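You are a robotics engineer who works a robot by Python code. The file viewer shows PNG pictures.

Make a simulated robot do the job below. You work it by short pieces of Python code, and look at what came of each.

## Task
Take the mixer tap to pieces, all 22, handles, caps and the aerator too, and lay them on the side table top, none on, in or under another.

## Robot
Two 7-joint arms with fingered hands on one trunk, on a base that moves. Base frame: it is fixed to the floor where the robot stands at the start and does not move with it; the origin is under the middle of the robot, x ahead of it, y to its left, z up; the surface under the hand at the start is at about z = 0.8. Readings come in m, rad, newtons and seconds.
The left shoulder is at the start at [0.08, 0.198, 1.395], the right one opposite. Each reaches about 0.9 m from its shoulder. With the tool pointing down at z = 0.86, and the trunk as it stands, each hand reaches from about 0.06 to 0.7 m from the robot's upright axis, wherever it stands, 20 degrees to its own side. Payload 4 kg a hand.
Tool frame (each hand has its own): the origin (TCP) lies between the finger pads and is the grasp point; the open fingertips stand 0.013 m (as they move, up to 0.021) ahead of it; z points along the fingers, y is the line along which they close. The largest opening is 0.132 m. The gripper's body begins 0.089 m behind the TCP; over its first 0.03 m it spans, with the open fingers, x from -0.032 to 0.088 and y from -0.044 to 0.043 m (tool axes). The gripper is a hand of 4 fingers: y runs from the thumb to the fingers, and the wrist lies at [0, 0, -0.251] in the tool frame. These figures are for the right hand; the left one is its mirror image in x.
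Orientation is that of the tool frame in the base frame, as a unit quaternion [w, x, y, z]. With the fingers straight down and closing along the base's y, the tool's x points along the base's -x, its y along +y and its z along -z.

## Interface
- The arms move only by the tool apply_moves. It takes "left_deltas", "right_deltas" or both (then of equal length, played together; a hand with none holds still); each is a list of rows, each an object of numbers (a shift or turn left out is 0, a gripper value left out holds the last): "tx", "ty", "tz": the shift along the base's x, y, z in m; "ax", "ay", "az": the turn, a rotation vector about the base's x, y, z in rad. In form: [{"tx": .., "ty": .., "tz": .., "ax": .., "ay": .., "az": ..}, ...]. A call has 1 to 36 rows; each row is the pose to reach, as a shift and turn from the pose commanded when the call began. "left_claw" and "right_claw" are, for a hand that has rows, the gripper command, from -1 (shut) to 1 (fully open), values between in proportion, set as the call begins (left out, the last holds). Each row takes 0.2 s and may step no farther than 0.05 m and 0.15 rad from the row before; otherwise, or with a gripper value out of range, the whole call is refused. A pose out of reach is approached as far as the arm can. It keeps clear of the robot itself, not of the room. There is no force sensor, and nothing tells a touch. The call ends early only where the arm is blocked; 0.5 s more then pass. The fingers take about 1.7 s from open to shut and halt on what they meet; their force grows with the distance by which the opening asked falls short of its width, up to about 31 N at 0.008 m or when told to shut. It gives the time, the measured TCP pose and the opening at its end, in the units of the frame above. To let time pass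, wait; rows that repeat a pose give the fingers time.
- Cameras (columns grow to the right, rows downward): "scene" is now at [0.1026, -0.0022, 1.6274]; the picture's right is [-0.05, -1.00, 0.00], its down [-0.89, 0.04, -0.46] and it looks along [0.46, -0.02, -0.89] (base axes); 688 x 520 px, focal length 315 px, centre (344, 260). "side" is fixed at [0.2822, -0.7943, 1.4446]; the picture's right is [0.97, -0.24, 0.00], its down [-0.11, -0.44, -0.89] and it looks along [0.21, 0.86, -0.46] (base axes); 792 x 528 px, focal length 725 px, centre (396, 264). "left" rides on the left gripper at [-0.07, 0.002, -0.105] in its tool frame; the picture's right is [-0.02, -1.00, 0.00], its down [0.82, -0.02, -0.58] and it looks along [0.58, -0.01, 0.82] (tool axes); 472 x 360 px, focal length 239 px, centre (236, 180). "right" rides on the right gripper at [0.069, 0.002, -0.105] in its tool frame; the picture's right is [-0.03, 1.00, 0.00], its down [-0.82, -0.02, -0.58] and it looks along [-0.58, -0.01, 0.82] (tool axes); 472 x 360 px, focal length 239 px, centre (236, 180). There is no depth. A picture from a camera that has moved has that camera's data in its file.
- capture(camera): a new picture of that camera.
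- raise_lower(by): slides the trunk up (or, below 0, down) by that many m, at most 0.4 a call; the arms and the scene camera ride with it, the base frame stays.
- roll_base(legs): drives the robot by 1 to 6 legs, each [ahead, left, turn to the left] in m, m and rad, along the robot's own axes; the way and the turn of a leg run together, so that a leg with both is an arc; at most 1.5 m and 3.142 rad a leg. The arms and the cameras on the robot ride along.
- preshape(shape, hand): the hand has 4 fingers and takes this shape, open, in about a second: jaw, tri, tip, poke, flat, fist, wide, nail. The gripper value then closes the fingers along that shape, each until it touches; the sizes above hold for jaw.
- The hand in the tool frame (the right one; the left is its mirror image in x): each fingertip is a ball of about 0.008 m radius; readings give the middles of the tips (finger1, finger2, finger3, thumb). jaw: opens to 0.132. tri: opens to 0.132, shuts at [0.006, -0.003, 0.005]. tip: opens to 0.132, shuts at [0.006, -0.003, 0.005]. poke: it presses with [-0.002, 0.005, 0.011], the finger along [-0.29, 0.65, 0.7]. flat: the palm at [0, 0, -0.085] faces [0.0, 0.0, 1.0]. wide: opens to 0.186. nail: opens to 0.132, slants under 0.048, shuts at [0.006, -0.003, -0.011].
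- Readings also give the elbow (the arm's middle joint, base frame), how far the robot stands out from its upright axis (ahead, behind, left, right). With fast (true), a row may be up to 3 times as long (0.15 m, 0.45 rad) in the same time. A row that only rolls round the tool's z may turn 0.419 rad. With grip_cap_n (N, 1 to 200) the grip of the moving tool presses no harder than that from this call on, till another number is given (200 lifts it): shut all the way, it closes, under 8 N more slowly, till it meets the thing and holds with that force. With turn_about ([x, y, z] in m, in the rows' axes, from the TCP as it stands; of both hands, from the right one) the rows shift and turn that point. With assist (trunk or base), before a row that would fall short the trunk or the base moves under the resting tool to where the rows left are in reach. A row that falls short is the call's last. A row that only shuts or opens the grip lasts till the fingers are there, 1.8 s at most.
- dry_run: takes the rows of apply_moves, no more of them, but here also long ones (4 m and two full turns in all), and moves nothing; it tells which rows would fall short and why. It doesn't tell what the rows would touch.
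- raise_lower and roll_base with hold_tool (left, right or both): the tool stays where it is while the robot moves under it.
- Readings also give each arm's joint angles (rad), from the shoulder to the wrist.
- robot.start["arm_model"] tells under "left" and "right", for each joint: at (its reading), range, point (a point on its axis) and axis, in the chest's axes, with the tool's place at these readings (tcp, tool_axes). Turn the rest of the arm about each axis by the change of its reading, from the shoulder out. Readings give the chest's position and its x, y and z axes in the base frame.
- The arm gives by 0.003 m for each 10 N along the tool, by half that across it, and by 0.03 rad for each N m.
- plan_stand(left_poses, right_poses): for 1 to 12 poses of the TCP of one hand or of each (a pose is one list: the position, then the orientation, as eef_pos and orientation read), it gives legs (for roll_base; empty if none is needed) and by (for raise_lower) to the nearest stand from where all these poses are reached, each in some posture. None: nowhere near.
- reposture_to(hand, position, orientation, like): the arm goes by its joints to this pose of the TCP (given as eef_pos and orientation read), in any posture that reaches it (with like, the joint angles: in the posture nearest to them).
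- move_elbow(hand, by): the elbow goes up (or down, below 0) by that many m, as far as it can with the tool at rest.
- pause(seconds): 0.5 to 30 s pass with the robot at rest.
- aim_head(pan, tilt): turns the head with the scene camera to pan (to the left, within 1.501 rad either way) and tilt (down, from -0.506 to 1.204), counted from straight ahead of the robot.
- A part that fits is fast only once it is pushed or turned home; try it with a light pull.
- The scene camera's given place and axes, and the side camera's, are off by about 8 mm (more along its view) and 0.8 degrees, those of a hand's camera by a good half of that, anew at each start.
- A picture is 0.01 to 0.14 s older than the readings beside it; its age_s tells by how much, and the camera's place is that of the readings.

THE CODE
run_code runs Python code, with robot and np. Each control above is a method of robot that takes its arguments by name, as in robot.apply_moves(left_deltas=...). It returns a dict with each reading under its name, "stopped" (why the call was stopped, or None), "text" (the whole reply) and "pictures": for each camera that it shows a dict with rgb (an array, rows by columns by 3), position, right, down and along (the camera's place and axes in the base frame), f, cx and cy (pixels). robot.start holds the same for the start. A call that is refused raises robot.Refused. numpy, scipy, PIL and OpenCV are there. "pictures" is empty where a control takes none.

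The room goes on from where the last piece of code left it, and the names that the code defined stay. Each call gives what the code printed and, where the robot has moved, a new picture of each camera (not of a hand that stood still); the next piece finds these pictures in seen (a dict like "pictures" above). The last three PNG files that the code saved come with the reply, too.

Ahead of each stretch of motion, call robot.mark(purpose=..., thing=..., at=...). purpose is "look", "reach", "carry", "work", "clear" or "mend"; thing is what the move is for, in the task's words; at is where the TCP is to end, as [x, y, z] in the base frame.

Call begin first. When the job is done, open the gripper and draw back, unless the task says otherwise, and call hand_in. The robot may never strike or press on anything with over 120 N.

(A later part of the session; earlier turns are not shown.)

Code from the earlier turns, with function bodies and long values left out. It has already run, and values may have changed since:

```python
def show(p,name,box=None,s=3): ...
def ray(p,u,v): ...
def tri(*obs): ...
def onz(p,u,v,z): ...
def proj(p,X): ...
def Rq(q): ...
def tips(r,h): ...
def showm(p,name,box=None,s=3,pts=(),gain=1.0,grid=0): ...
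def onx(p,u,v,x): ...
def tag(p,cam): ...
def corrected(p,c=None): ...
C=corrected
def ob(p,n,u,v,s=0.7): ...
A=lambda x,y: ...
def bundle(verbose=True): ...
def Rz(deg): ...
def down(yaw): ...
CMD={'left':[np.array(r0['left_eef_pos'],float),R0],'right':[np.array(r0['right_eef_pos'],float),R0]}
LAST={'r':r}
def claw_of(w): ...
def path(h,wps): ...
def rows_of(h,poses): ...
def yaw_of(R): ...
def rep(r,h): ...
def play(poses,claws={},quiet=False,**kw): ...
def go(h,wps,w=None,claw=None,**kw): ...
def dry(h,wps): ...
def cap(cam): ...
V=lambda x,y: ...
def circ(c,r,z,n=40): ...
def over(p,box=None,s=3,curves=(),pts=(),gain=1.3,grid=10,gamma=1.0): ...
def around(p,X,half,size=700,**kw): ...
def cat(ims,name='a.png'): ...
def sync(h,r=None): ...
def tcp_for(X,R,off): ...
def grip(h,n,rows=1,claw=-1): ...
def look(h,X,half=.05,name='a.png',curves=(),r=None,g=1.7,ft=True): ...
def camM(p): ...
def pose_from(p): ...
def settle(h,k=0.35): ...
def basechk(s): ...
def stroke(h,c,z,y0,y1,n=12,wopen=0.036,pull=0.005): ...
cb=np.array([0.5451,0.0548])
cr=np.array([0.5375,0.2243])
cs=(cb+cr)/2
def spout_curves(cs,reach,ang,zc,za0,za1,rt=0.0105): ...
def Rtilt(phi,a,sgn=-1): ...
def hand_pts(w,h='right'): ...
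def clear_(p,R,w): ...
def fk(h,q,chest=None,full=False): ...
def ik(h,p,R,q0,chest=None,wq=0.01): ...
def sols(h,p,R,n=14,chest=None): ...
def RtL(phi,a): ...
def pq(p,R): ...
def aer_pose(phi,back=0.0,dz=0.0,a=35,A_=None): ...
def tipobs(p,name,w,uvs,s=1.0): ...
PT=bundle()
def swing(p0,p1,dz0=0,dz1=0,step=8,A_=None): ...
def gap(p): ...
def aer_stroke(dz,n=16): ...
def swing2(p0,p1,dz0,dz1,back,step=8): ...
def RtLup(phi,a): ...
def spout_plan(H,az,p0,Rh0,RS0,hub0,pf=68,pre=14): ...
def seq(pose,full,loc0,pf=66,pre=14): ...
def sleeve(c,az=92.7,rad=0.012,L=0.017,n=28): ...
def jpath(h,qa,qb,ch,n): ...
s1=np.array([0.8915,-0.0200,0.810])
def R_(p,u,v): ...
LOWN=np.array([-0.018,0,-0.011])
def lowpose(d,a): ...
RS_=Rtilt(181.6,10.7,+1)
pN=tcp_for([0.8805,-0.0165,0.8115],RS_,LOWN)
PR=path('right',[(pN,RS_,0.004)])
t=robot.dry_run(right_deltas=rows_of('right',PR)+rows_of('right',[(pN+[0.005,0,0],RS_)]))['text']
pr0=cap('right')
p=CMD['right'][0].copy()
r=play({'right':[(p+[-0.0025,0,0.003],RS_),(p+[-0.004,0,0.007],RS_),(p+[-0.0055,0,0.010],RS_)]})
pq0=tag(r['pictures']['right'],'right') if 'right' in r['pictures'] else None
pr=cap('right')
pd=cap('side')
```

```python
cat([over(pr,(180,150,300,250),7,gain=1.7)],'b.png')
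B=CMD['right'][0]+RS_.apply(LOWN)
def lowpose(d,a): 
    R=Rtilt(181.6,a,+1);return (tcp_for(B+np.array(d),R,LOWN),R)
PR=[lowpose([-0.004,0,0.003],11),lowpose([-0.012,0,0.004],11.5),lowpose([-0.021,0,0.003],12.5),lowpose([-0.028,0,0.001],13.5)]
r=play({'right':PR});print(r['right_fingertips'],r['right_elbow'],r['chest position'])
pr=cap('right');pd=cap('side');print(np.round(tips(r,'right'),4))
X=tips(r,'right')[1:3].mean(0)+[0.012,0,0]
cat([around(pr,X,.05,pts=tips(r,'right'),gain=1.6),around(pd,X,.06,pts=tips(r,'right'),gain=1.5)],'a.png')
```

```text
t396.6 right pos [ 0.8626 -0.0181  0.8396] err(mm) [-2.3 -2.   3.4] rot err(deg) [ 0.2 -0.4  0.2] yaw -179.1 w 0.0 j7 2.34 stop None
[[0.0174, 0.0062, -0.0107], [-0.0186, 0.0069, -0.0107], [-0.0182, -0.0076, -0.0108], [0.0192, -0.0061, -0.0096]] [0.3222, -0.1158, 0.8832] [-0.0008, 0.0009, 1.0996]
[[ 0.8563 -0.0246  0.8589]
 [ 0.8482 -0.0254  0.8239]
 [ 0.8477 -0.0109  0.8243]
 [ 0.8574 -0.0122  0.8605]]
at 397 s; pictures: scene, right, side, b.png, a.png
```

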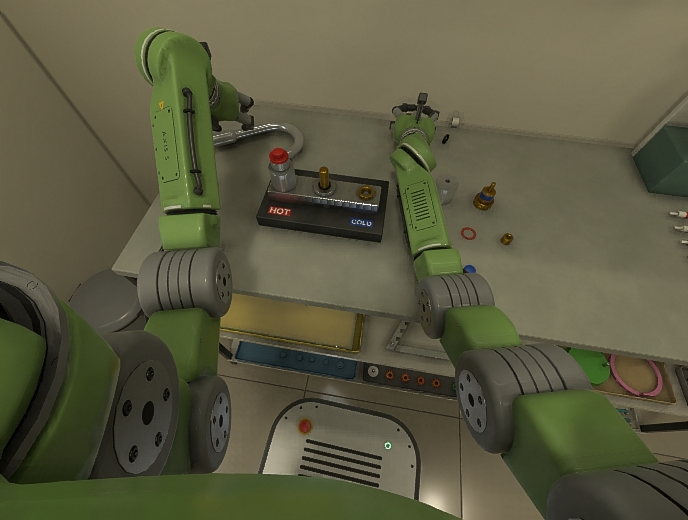

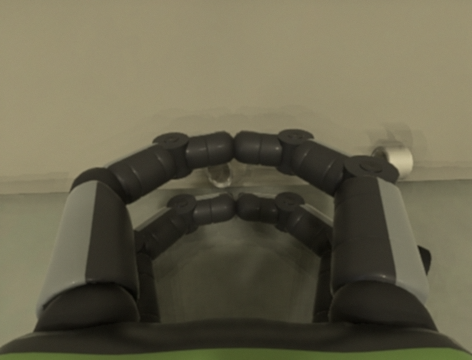

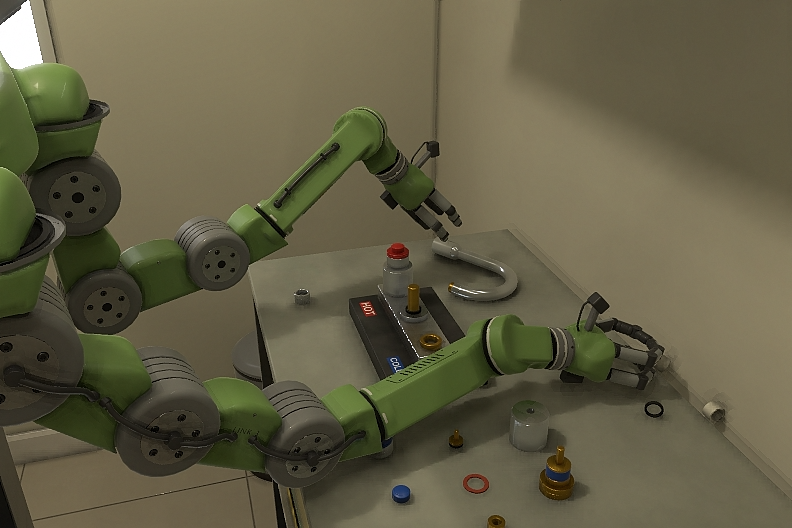

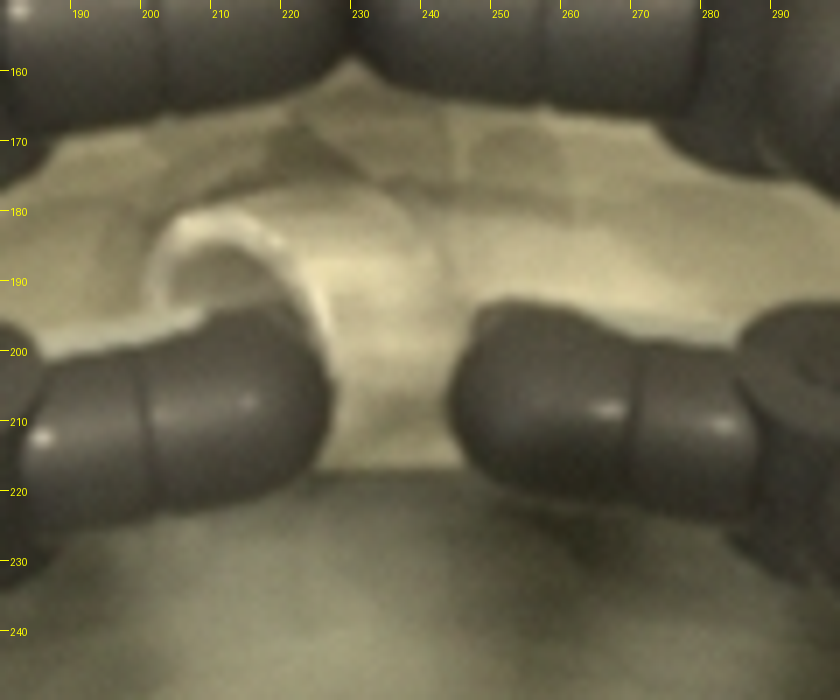

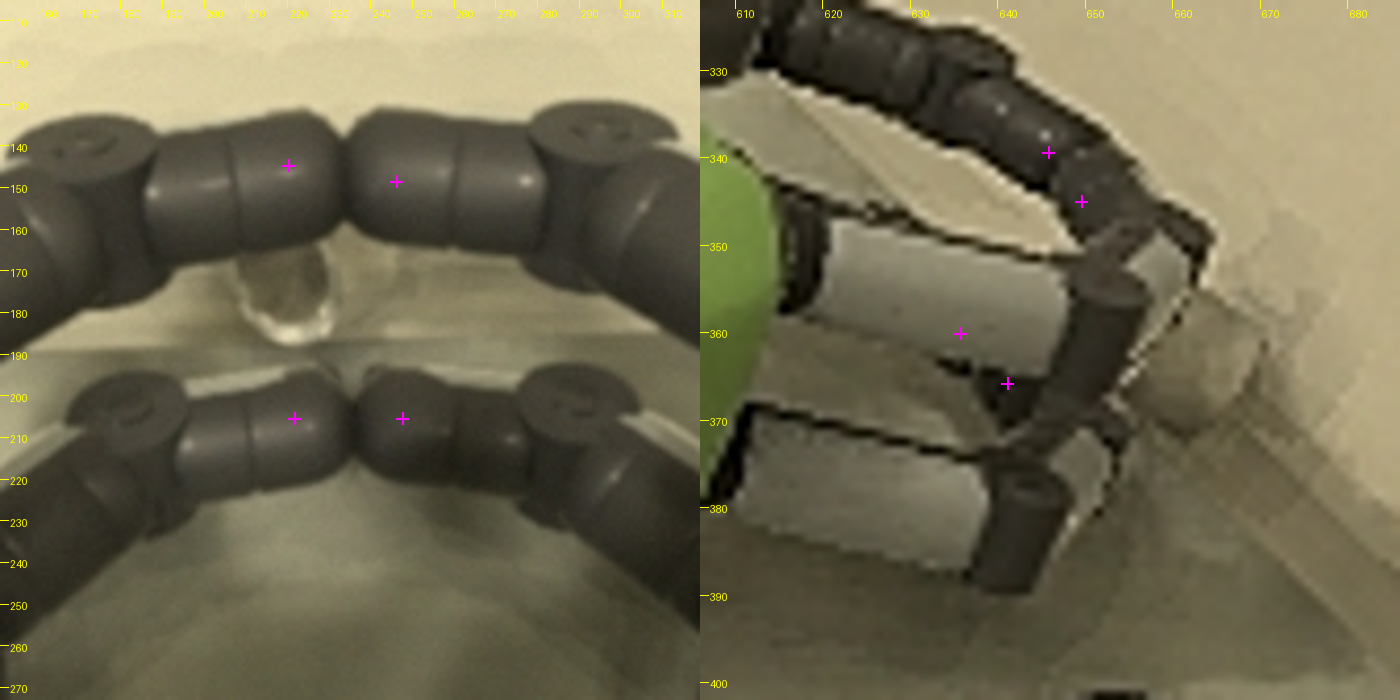

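```python
r=robot.raise_lower(by=0.03);LAST['r']=r;sync('left');sync('right')
r=go('right',[(CMD['right'][0]+[0.0,0.004,0.0],None,0.001)],w=0.04)
print(r['chest position'],r['right_elbow'],np.round(tips(r,'right'),4))
def avg(cam,n=4):
    L=[cap(cam) for i in range(n)];o=dict(L[0]);o['rgb']=np.mean([p_['rgb'].astype(float) for p_ in L],0).astype(np.uint8);return o
pm2=avg('right');pdm=avg('side')
cat([around(pm2,s1,.035,gain=1.6,grid=5),around(pdm,s1,.035,gain=1.6,grid=5)],'a.png')
over(pdm,(330,380,600,528),4,gain=1.5,grid=20,pts=[[0.436,-0.08,0.822],[0.534,-0.103,0.83],[0.63,-0.11,0.848]]).save('b.png')
```

```text
t398.9 right pos [ 0.8628 -0.0131  0.8658] err(mm) [ 0.3  0.4 -0.3] rot err(deg) [0. 0. 0.] yaw -178.4 w 0.04 j7 2.346 stop None
[0.0001, 0.0007, 1.127] [0.3236, -0.1172, 0.913] [[ 0.8579 -0.0409  0.8863]
 [ 0.8495 -0.0411  0.851 ]
 [ 0.8475  0.0147  0.8515]
 [ 0.8557  0.0151  0.8868]]
at 399 s; pictures: scene, right, left, side, a.png, b.png
```

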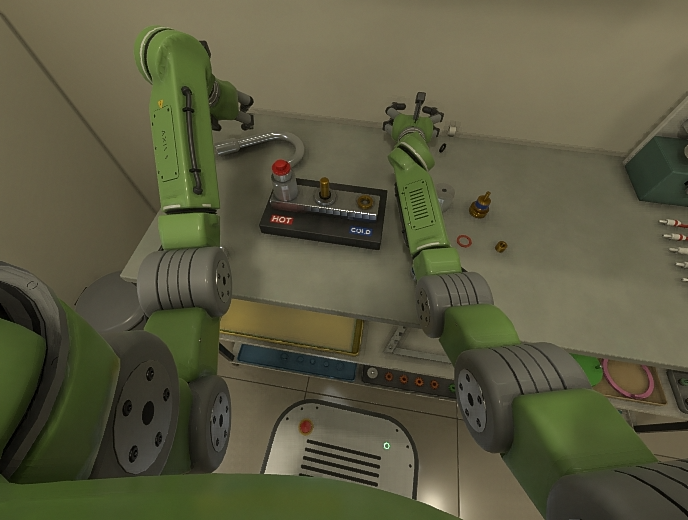

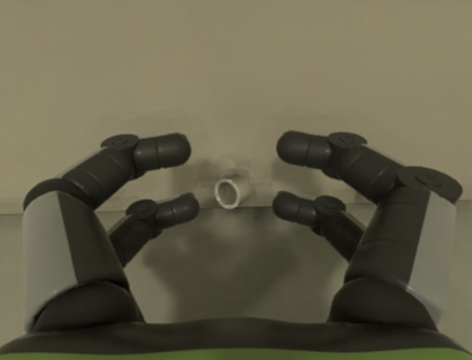

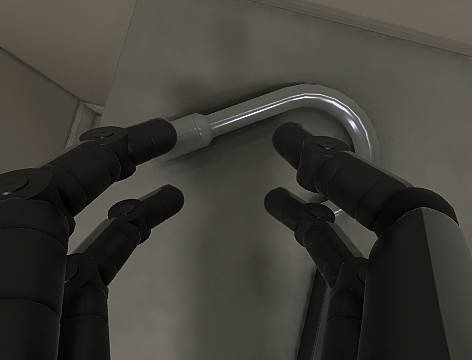

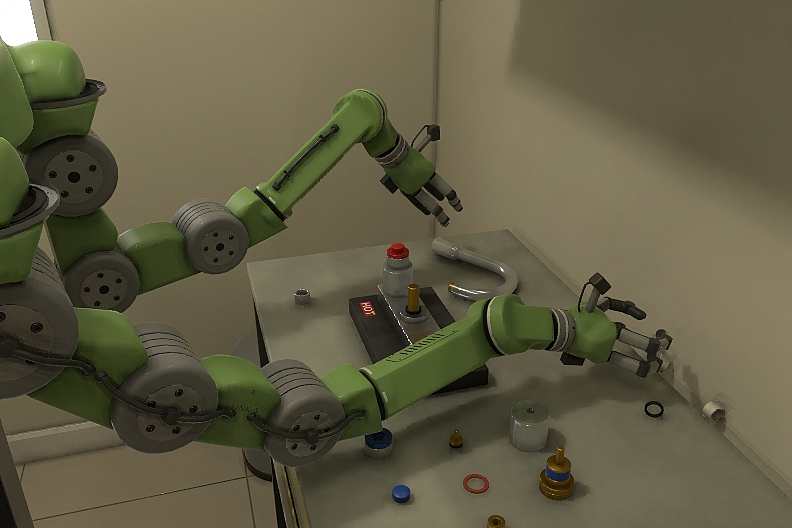

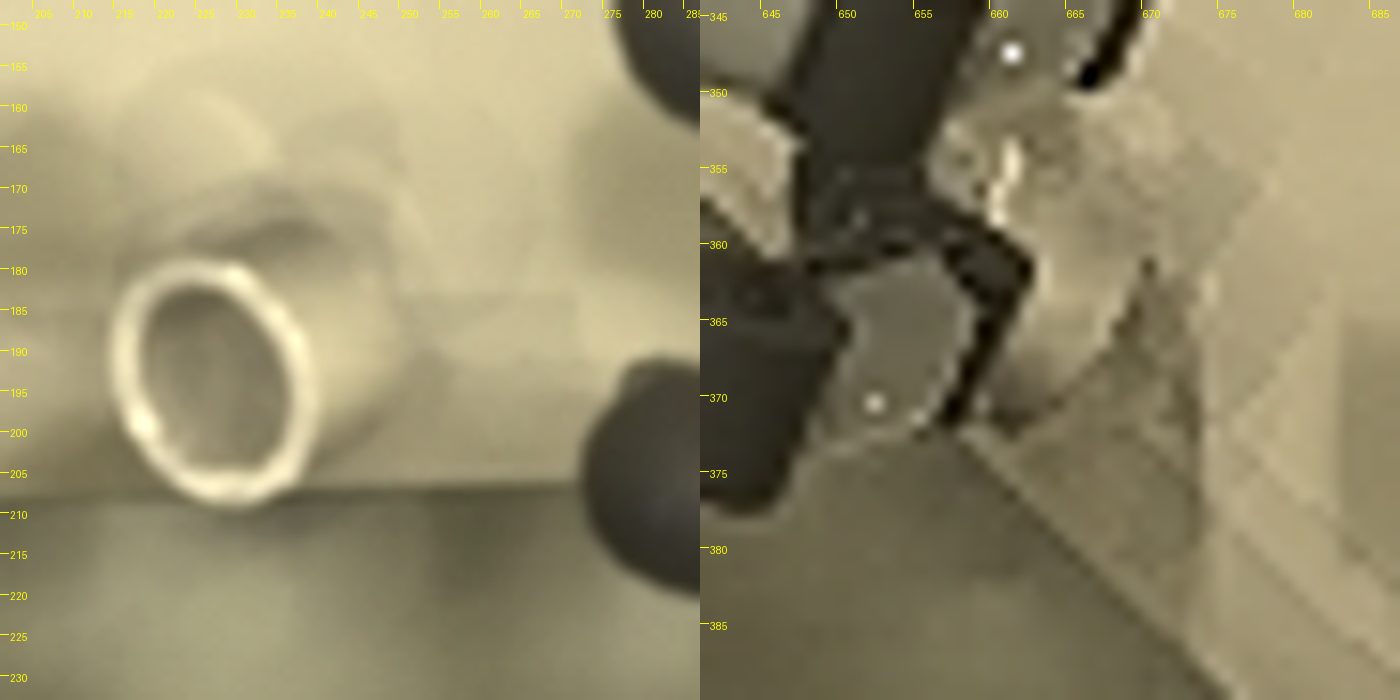

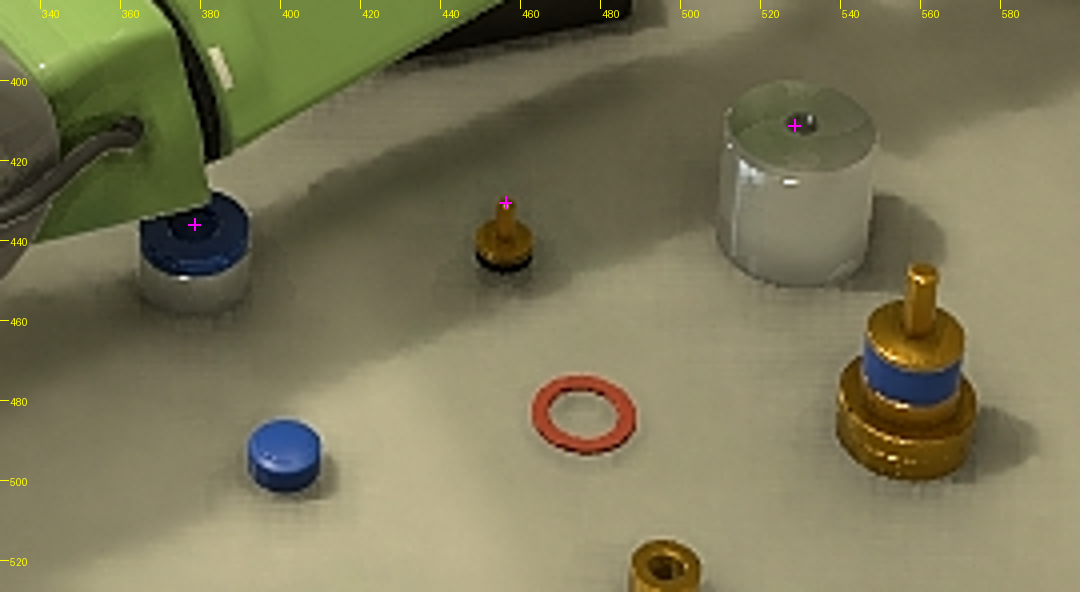

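```python
q=np.array(r['right_joint angles']);ch=np.array([0,0.001,1.392])
for yw in (90,180,270):
    qq=q.copy()
    CM=CMD['right'];p_a=CM[0]+[0,0,0.265]
    save=CMD['right'];CMD['right']=[p_a,CM[1]]
    PP=path('right',[([0.60,-0.16,1.02],down(yw),0.04,0.14),([*cs,0.89],down(yw))]);CMD['right']=save
    worst=0
    for pp,RR in PP:
        qq,ep,er=ik('right',pp,RR,qq,ch);worst=max(worst,ep+er*.1)
    print(yw,len(PP),np.round(qq,2),round(worst,4))
print(cr,cs,cb,CMD['left'][0],r['left_joint angles'])
```

```text
90 24 [-0.38  0.12  1.04  0.03  0.91 -0.98  3.  ] 0.1288
180 19 [-0.63  0.77  0.15  0.59  0.57 -1.82  2.77] 0.0
270 23 [-0.63  0.8   0.04  0.67  0.58 -1.84  1.21] 0.0
[0.5375 0.2243] [0.5413  0.13955] [0.5451 0.0548] [0.6586 0.3786 0.9309] [0.309, 0.049, 1.428, 0.716, 0.597, -1.812, 2.1]
at 399 s; pictures: none, as the robot has not moved
```

```python
robot.mark(purpose='reach',thing='hot cap',at=[cr[0]-0.018,cr[1],0.945])
r=go('right',[(CMD['right'][0]+[-0.03,0,0.03],Rtilt(181.6,22,+1),0.02)],quiet=True)
r=robot.raise_lower(by=float(1.392-r['chest position'][2]),hold_tool='left');LAST['r']=r;sync('left');sync('right')
print(r['stopped'],r['chest position'],r['left_eef_pos'],r['right_eef_pos'],r['left_joint angles'])
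RL=down(0);XC=np.array([cr[0]+0.0004,cr[1]+0.0002,0.945])
offL=np.array([-0.018,0,0])   # camera-side pair of the left hand
pc=tcp_for(XC,RL,offL)
PL=path('left',[([0.60,0.32,0.995],Rtilt(190,68,-1),0.025,0.1),(pc+[0,0,0.05],RL,0.025,0.1),(pc+[0,0,0.022],RL,0.015)])
PR=path('right',[([0.56,-0.17,1.0],down(235),0.03,0.12)])
n=max(len(PL),len(PR));PL+=[PL[-1]]*(n-len(PL));PR+=[PR[-1]]*(n-len(PR))
t=robot.dry_run(left_deltas=rows_of('left',PL),right_deltas=rows_of('right',PR))['text'];print(n,t)
if t.startswith('every'):
    r=play({'left':PL,'right':PR},{'left':claw_of(0.032)})
    v,s=look('left',[cr[0],cr[1],0.935],.05,curves=[circ(cr,0.0105,0.94),circ(cr,0.0175,0.932)])
```

```text
None [-0.0007, 0.0012, 1.3883] [0.6585, 0.3794, 0.933] [0.8337, -0.0119, 1.1599] [0.307, -0.087, 1.012, 0.695, 0.328, -1.087, 1.806]
13 every row is in reach
left fingertips at the last pose, as now bent (base frame): [[0.539, 0.253, 0.962], [0.503, 0.253, 0.962], [0.502, 0.195, 0.962], [0.539, 0.195, 0.962]]
right fingertips at the last pose, as now bent (base frame): [[0.592, -0.172, 1.012], [0.572, -0.202, 1.012], [0.526, -0.169, 1.012], [0.547, -0.139, 1.012]]
t409.7 left pos [0.5202 0.223  0.9683] err(mm) [ 0.3 -1.5  1.3] rot err(deg) [-0.2 -0.5  0. ] yaw 0.0 w 0.0311 j7 2.271 stop None
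t409.7 right pos [ 0.5598 -0.1722  1.0023] err(mm) [-0.2 -2.2  2.3] rot err(deg) [-0.   0.3 -0.1] yaw -125.1 w 0.0398 j7 1.751 stop None
at 410 s; pictures: scene, right, left, side, a.png
```

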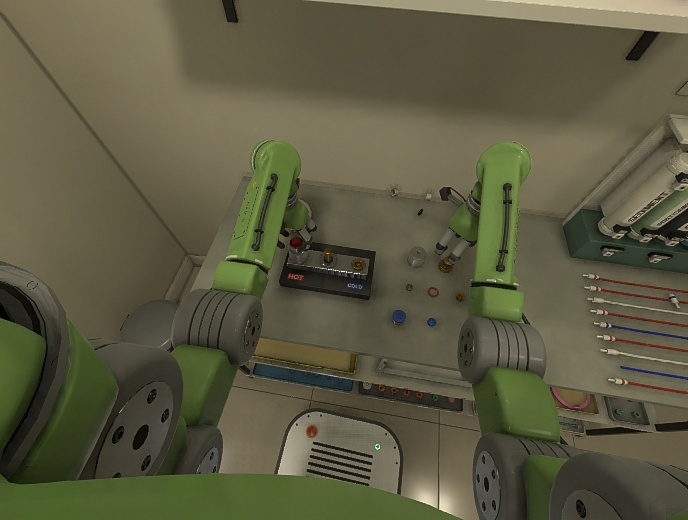

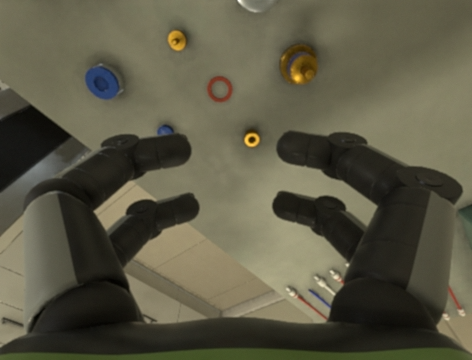

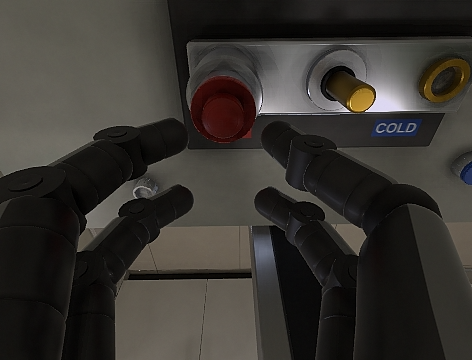

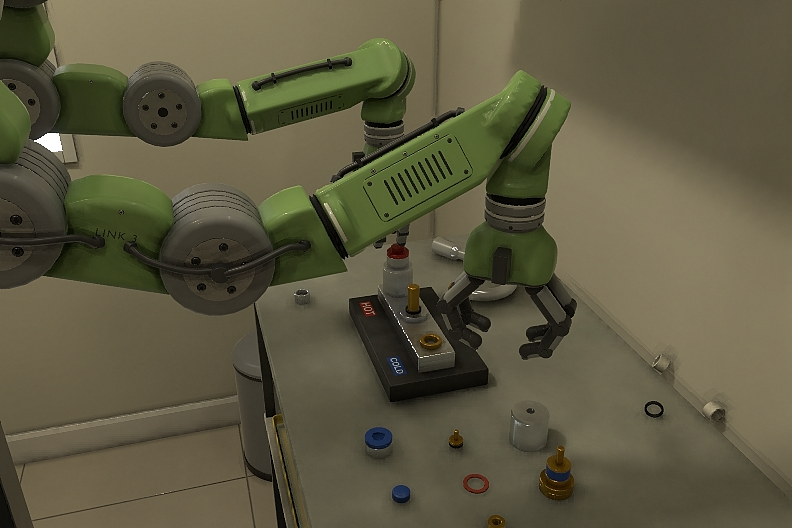

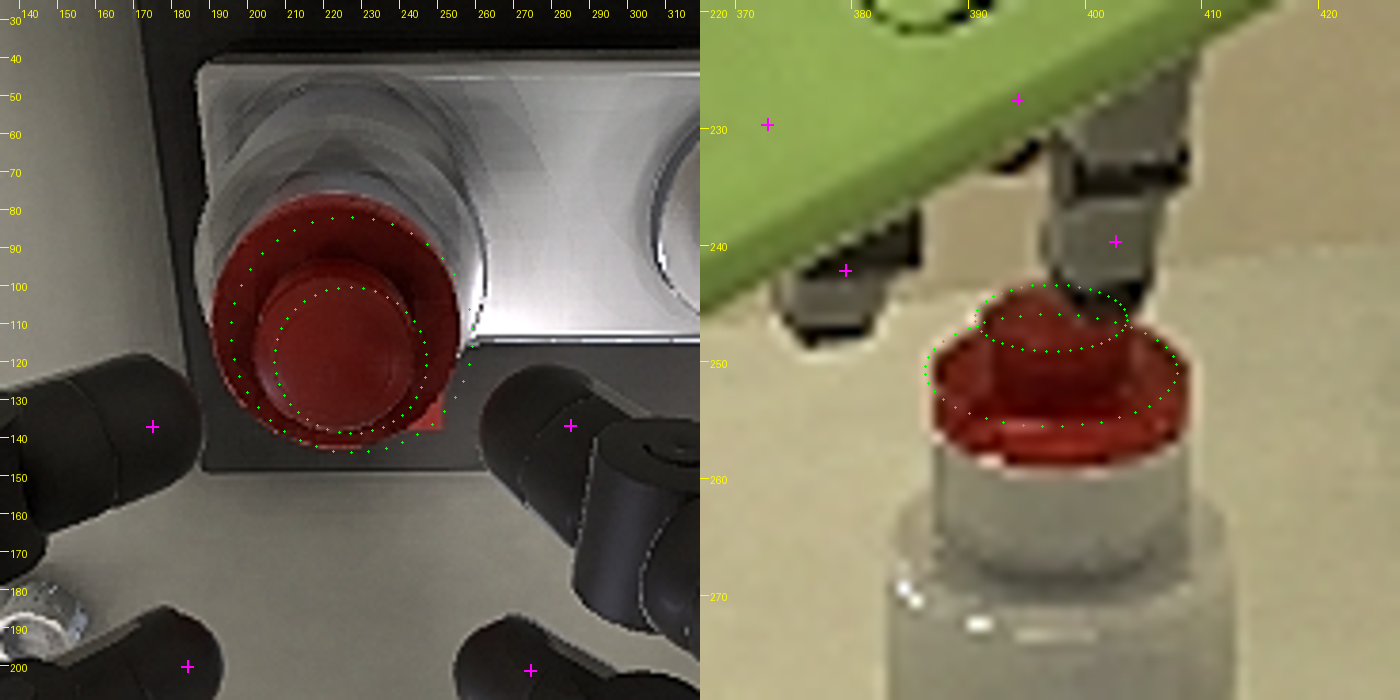

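```python
pc=pc+[0.0003,0.0007,-0.0005]
r=go('left',[(pc,None,0.008)],quiet=True)
r=grip('left',8)
robot.mark(purpose='carry',thing='hot cap',at=[0.372,0.455,0.8165])
r=go('left',[(pc+[0,0,0.008],None,0.004),(pc+[0,0,0.028],None,0.01)])
print(r['left_fingertips'])
v,s=look('left',[cr[0],cr[1],0.95],.05)
```

```text
t411.9 left pos [0.5216 0.2242 0.9452] err(mm) [ 1.4 -1.   0.7] rot err(deg) [ 0.  -0.3 -0.2] yaw -0.2 w 0.0125 j7 2.231 stop None
[[-0.018, 0.0207, 0.0059], [0.0183, 0.0111, 0.006], [0.0176, -0.0114, 0.0056], [-0.0188, -0.017, 0.0061]]
t413.2 left pos [0.5207 0.2223 0.9731] err(mm) [ 0.5 -2.9  0.6] rot err(deg) [-0.1 -0.2 -0.2] yaw -0.2 w 0.0021 j7 2.279 stop None
[[-0.0171, 0.011, 0.0052], [0.0184, 0.0071, 0.0054], [0.017, -0.0075, 0.0061], [-0.0191, -0.0093, 0.0053]]
at 413 s; pictures: scene, left, side, a.png
```

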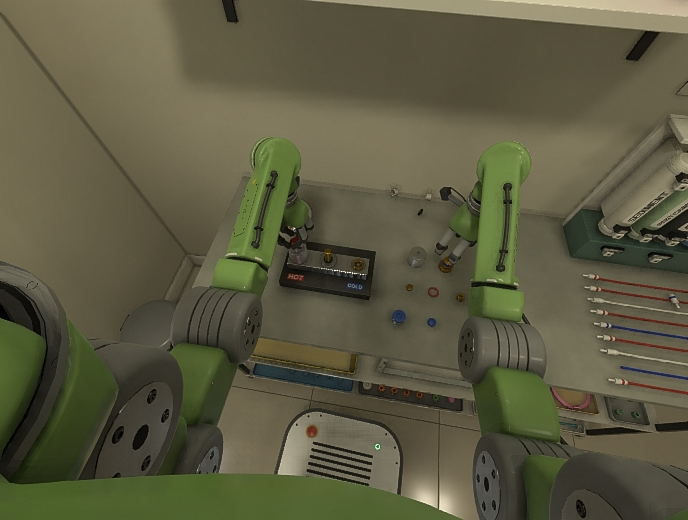

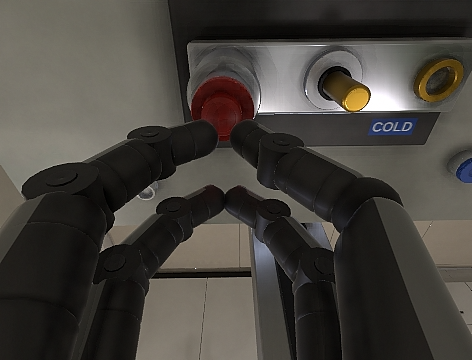

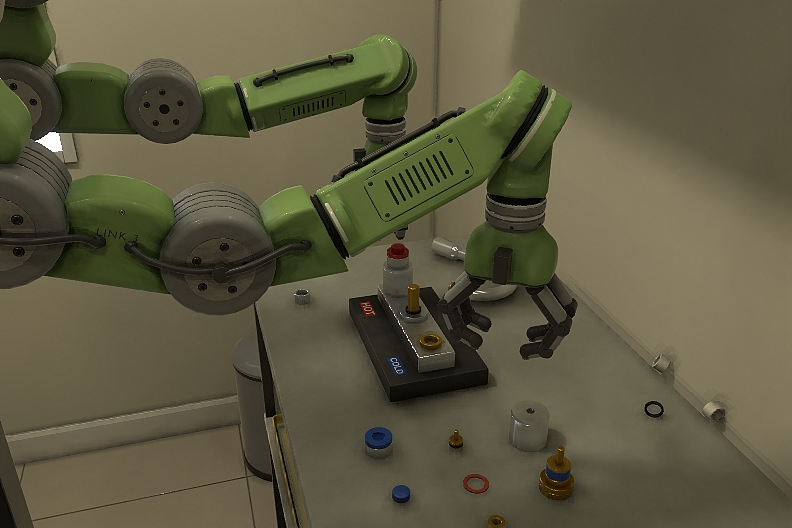

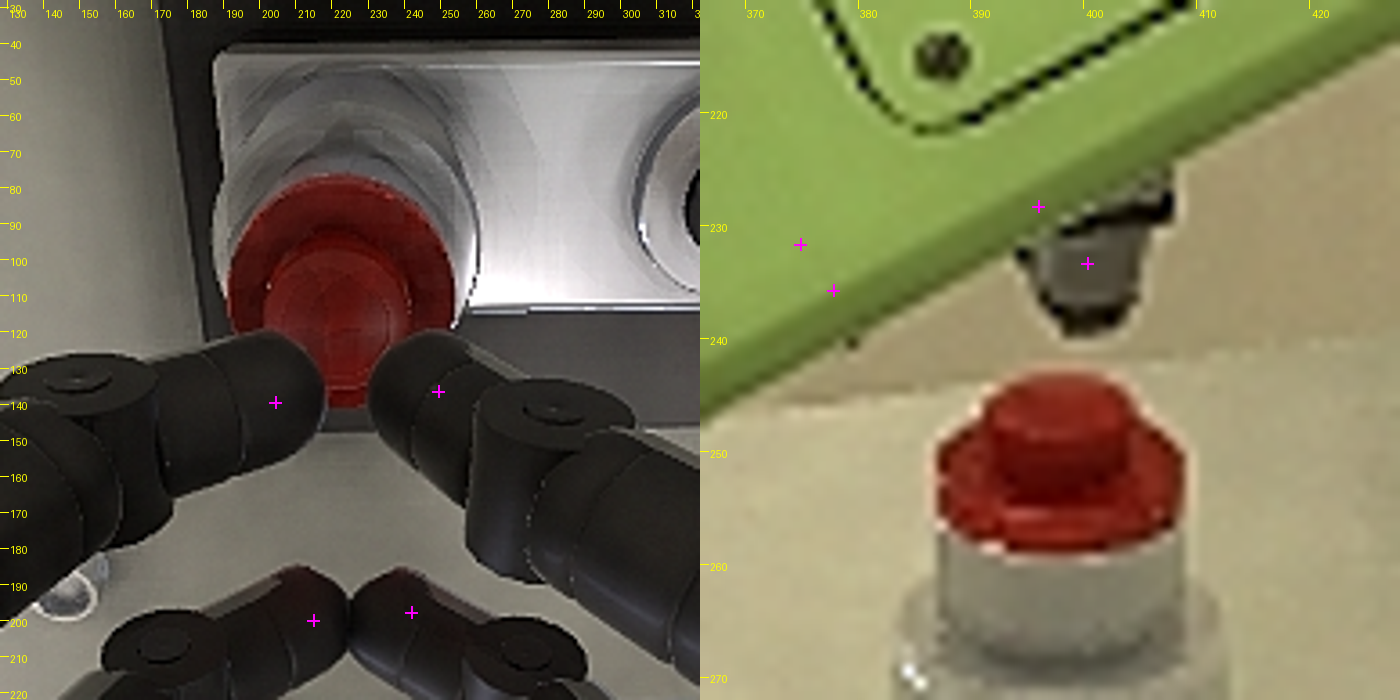

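```python
print(tri((C(v),221.3,117.5),(C(s),397.9,246.0)))
print('handle top',tri((C(v),222.5,110),(C(s),398,252.3)))
for z in (0.936,0.938,0.94): print(z,np.round(proj(C(s),np.array([0.5388,0.2245,z])),1))
print(np.round(tips(r,'left'),4))
print(r['left_fingertips'],PT if 'PT' in globals() and len(str(PT))<1500 else '')
```

```text
(array([0.5386, 0.2265, 0.9396]), [0.0008, 0.0008])
handle top (array([0.5388, 0.2264, 0.9282]), [0.0008, 0.0008])
0.936 [397.9 248.3]
0.938 [397.9 247.2]
0.94 [397.9 246.1]
[[0.5379 0.2332 0.9679]
 [0.5024 0.2295 0.9676]
 [0.5037 0.2149 0.9669]
 [0.5398 0.2129 0.9679]]
[[-0.0171, 0.011, 0.0052], [0.0184, 0.0071, 0.0054], [0.017, -0.0075, 0.0061], [-0.0191, -0.0093, 0.0053]] {'aerB': array([0.42133708, 0.13594693, 0.97495412]), 'aerT': array([0.42182164, 0.13553111, 0.99198421]), 'bBRt': array([0.62052275, 0.0130146 , 0.83205178]), 'bFLt': array([0.46422686, 0.26751255, 0.82740643]), 'bFRb': array([0.47394039, 0.00811038, 0.8031263 ]), 'bFRt': array([0.47391898, 0.00838441, 0.83018466]), 'blue': array([0.54552579, 0.05438431, 0.93973636]), 'kb': array([ 0.43631784, -0.08006617,  0.83027513]), 'red': array([0.53828796, 0.2247557 , 0.93931731]), 'tBL': array([0.86421827, 0.53741977, 0.79462801]), 'yBRt': array([0.5741728 , 0.02623977, 0.85897317]), 'yFLt': array([0.51210903, 0.25132737, 0.85798539]), 'yFRt': array([0.51939436, 0.02535962, 0.85941655])}
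at 413 s; pictures: none, as the robot has not moved
```

```python
robot.mark(purpose='mend',thing='hot cap',at=[0.5195,0.2255,0.942])
pc2=pc+[-0.0008,0.0005,-0.003]
r=go('left',[(pc2+[0,0,0.02],None,0.004),(pc2,None,0.007)],w=0.032)
r=grip('left',7)
v0=cap('left')
robot.mark(purpose='carry',thing='hot cap',at=[0.372,0.455,0.815])
r=go('left',[(pc2+[0,0,0.012],None,0.003)])
print(r['left_fingertips'])
v=cap('left');s=cap('side');X=[cr[0],cr[1],0.945]
cat([around(v0,X,.04,size=470,gain=1.8),around(v,X,.04,size=470,gain=1.8),around(s,X,.04,size=470,gain=1.7)],'a.png')
```

```text
t414.9 left pos [0.5204 0.2235 0.9415] err(mm) [ 1.  -2.2  0. ] rot err(deg) [-0.1 -0.2 -0.2] yaw -0.2 w 0.0324 j7 2.22 stop None
t415.6 left pos [0.5201 0.2249 0.9426] err(mm) [ 0.7 -0.8  1.1] rot err(deg) [-0.1 -0.2 -0.2] yaw -0.2 w 0.0259 j7 2.22 stop None
[[-0.0174, 0.0246, 0.0055], [0.0185, 0.0178, 0.0052], [0.0187, -0.0155, 0.0059], [-0.0189, -0.0232, 0.0048]]
t416.9 left pos [0.5199 0.2252 0.9541] err(mm) [ 0.5 -0.5  0.6] rot err(deg) [-0.1 -0.2 -0.2] yaw -0.2 w 0.0126 j7 2.239 stop None
[[-0.0178, 0.0164, 0.0045], [0.0172, 0.0072, 0.0055], [0.0173, -0.0062, 0.0056], [-0.0192, -0.0176, 0.0045]]
at 417 s; pictures: scene, left, side, a.png
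```

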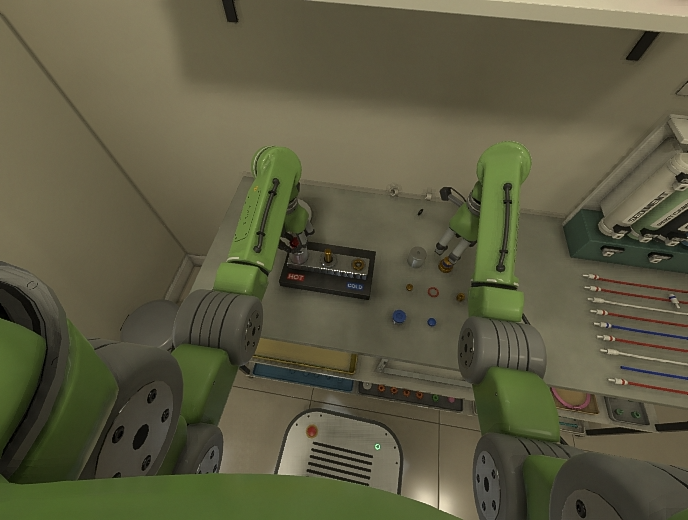

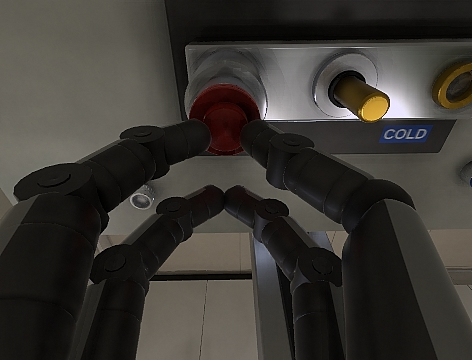

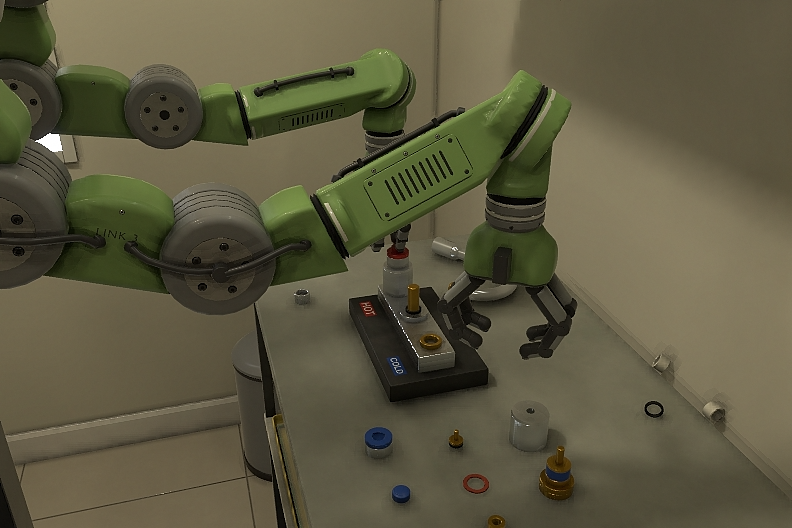

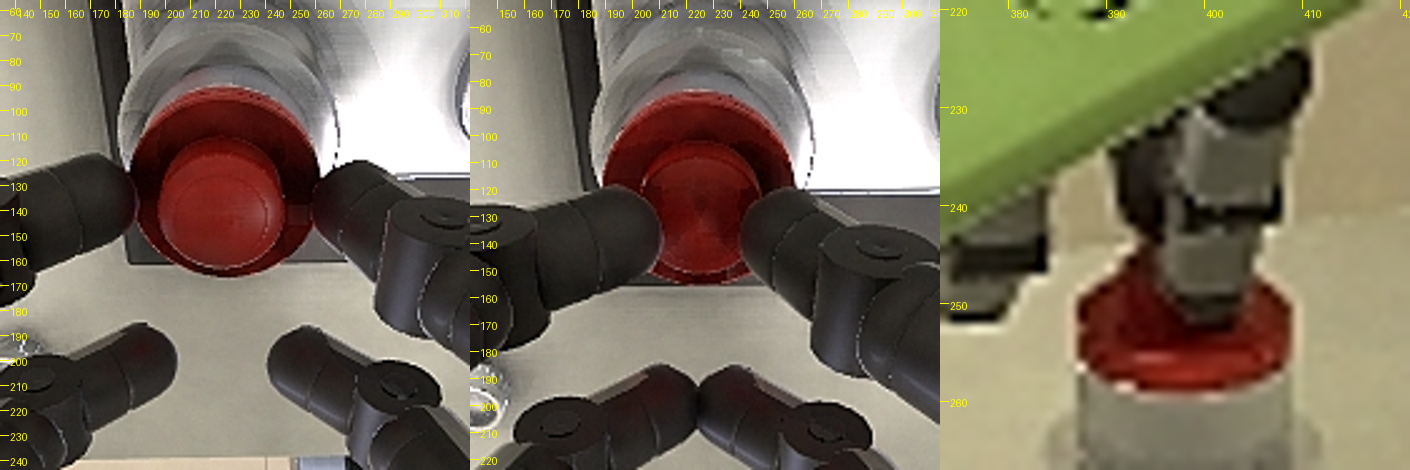

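```python
pc3=pc2+[0,0,0.0078]
r=go('left',[(CMD['left'][0],None)],w=0.027,quiet=True)
r=go('left',[(pc3,None,0.003)],quiet=True)
r=grip('left',7,rows=3)
v0=cap('left')
r=go('left',[(pc3+[0,0,0.004],None,0.001),(pc3+[0,0,0.014],None,0.003)])
print(r['left_fingertips'])
v=cap('left');s=cap('side');X=[cr[0],cr[1],0.945]
cat([around(v0,X,.04,size=470,gain=1.8),around(v,X,.04,size=470,gain=1.8),around(s,X,.04,size=470,gain=1.7)],'a.png')
```

```text
t420.5 left pos [0.52   0.2255 0.9494] err(mm) [ 0.6 -0.2  0.1] rot err(deg) [-0.1 -0.2 -0.2] yaw -0.2 w 0.0111 j7 2.231 stop None
[[-0.0181, 0.0144, 0.0051], [0.0181, 0.0052, 0.0048], [0.0186, -0.0067, 0.0045], [-0.0179, -0.0161, 0.0044]]
t422.6 left pos [0.5204 0.2261 0.9637] err(mm) [1.  0.4 0.4] rot err(deg) [-0.1 -0.2 -0.2] yaw -0.2 w 0.0 j7 2.253 stop None
[[-0.0179, 0.0082, 0.005], [0.0184, 0.0064, 0.0056], [0.0184, -0.0065, 0.0057], [-0.0178, -0.0102, 0.0051]]
at 423 s; pictures: scene, left, side, a.png
```

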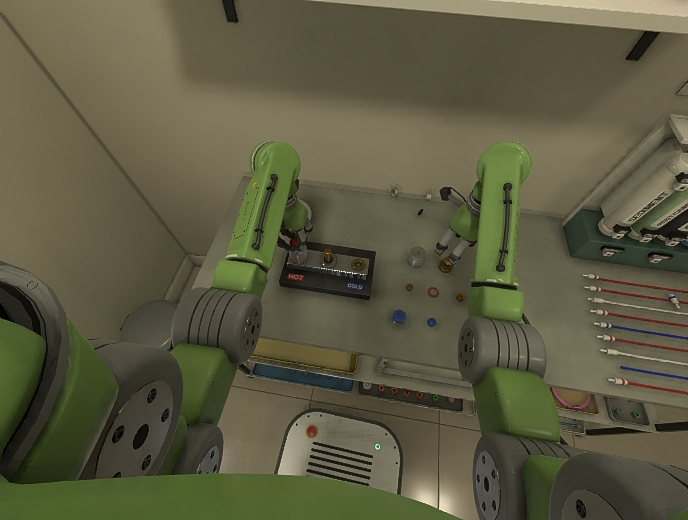

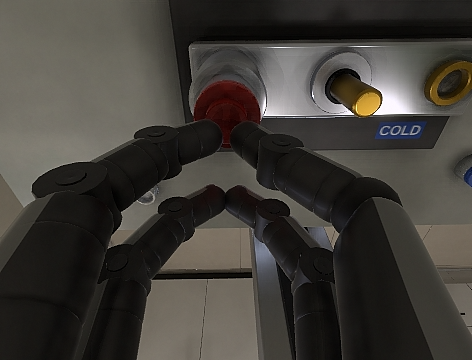

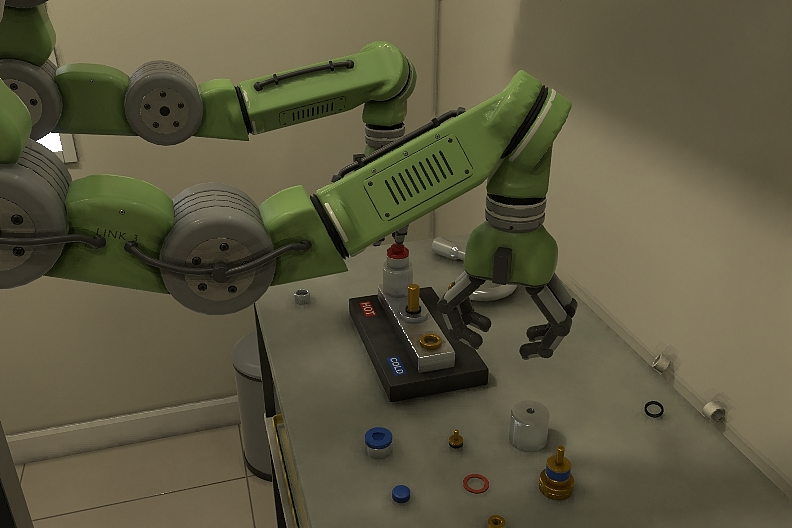

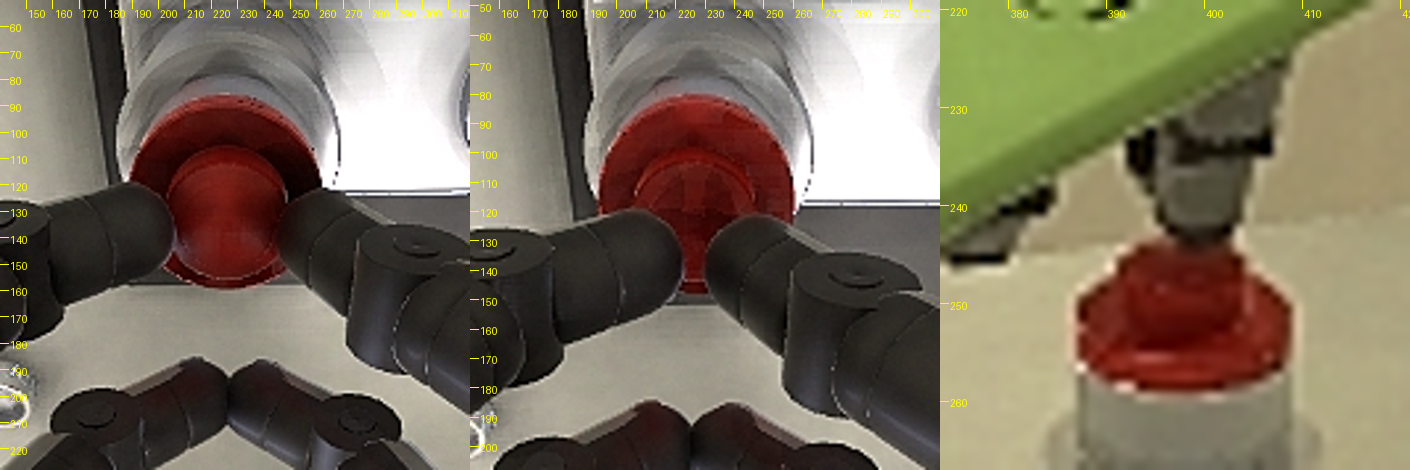

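```python
pc4=pc2+[0,0,0.0030]
r=go('left',[(CMD['left'][0],None)],w=0.026,quiet=True)
r=go('left',[(pc4+[0,0,0.004],None,0.006),(pc4,None,0.002)])
r=grip('left',9,rows=5)
v0=cap('left');s=cap('side');X=[cr[0],cr[1],0.94]
cat([around(v0,X,.035,gain=1.8),around(s,X,.035,gain=1.7,pts=tips(r,'left'))],'a.png')
```

```text
t424.6 left pos [0.5195 0.2242 0.9458] err(mm) [ 0.1 -1.5  1.3] rot err(deg) [-0.1 -0.2 -0.2] yaw -0.2 w 0.0262 j7 2.222 stop None
t426.3 left pos [0.5195 0.2246 0.9462] err(mm) [ 0.1 -1.1  1.7] rot err(deg) [ 0.  -0.2 -0.2] yaw -0.2 w 0.0125 j7 2.224 stop None
[[-0.0183, 0.018, 0.0063], [0.0181, 0.0036, 0.0052], [0.018, -0.0071, 0.0049], [-0.0184, -0.0175, 0.0054]]
at 426 s; pictures: scene, left, side, a.png
```

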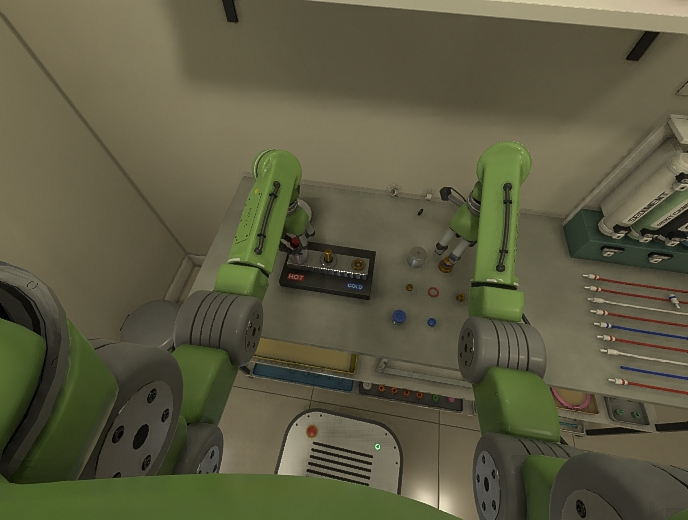

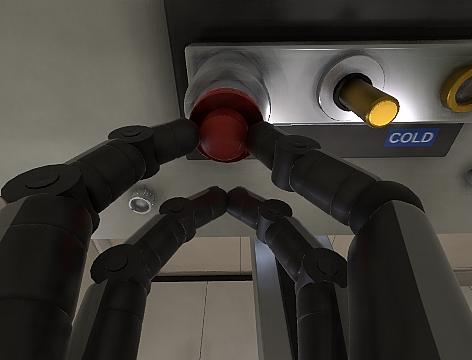

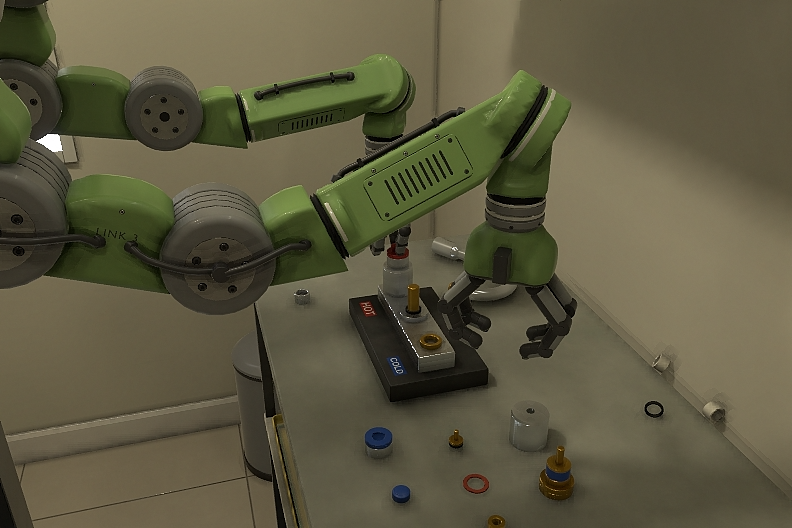

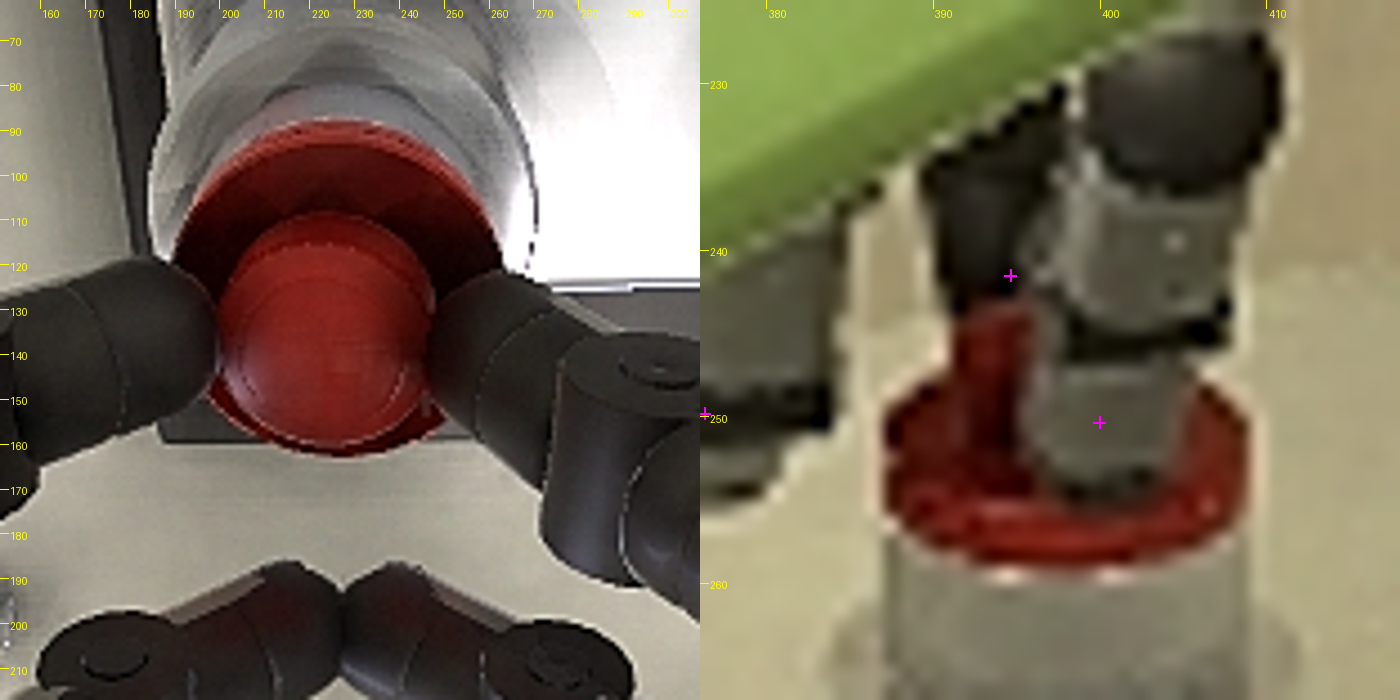

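```python
robot.mark(purpose='carry',thing='hot cap',at=[0.372,0.455,0.8165])
r=go('left',[(pc4+[0,0,0.004],None,0.001),(pc4+[0,0,0.014],None,0.003)])
print(r['left_fingertips'])
v=cap('left');s=cap('side');X=[cr[0],cr[1],0.945]
cat([around(v,X,.035,gain=1.8),around(s,X,.035,gain=1.7)],'a.png')
```

```text
t428.3 left pos [0.5197 0.2237 0.9601] err(mm) [ 0.3 -2.   1.6] rot err(deg) [-0.1 -0.2 -0.2] yaw -0.2 w 0.0119 j7 2.246 stop None
[[-0.0174, 0.0161, 0.0044], [0.0183, 0.0038, 0.0038], [0.0178, -0.006, 0.0034], [-0.018, -0.0159, 0.0045]]
at 428 s; pictures: scene, left, side, a.png
```

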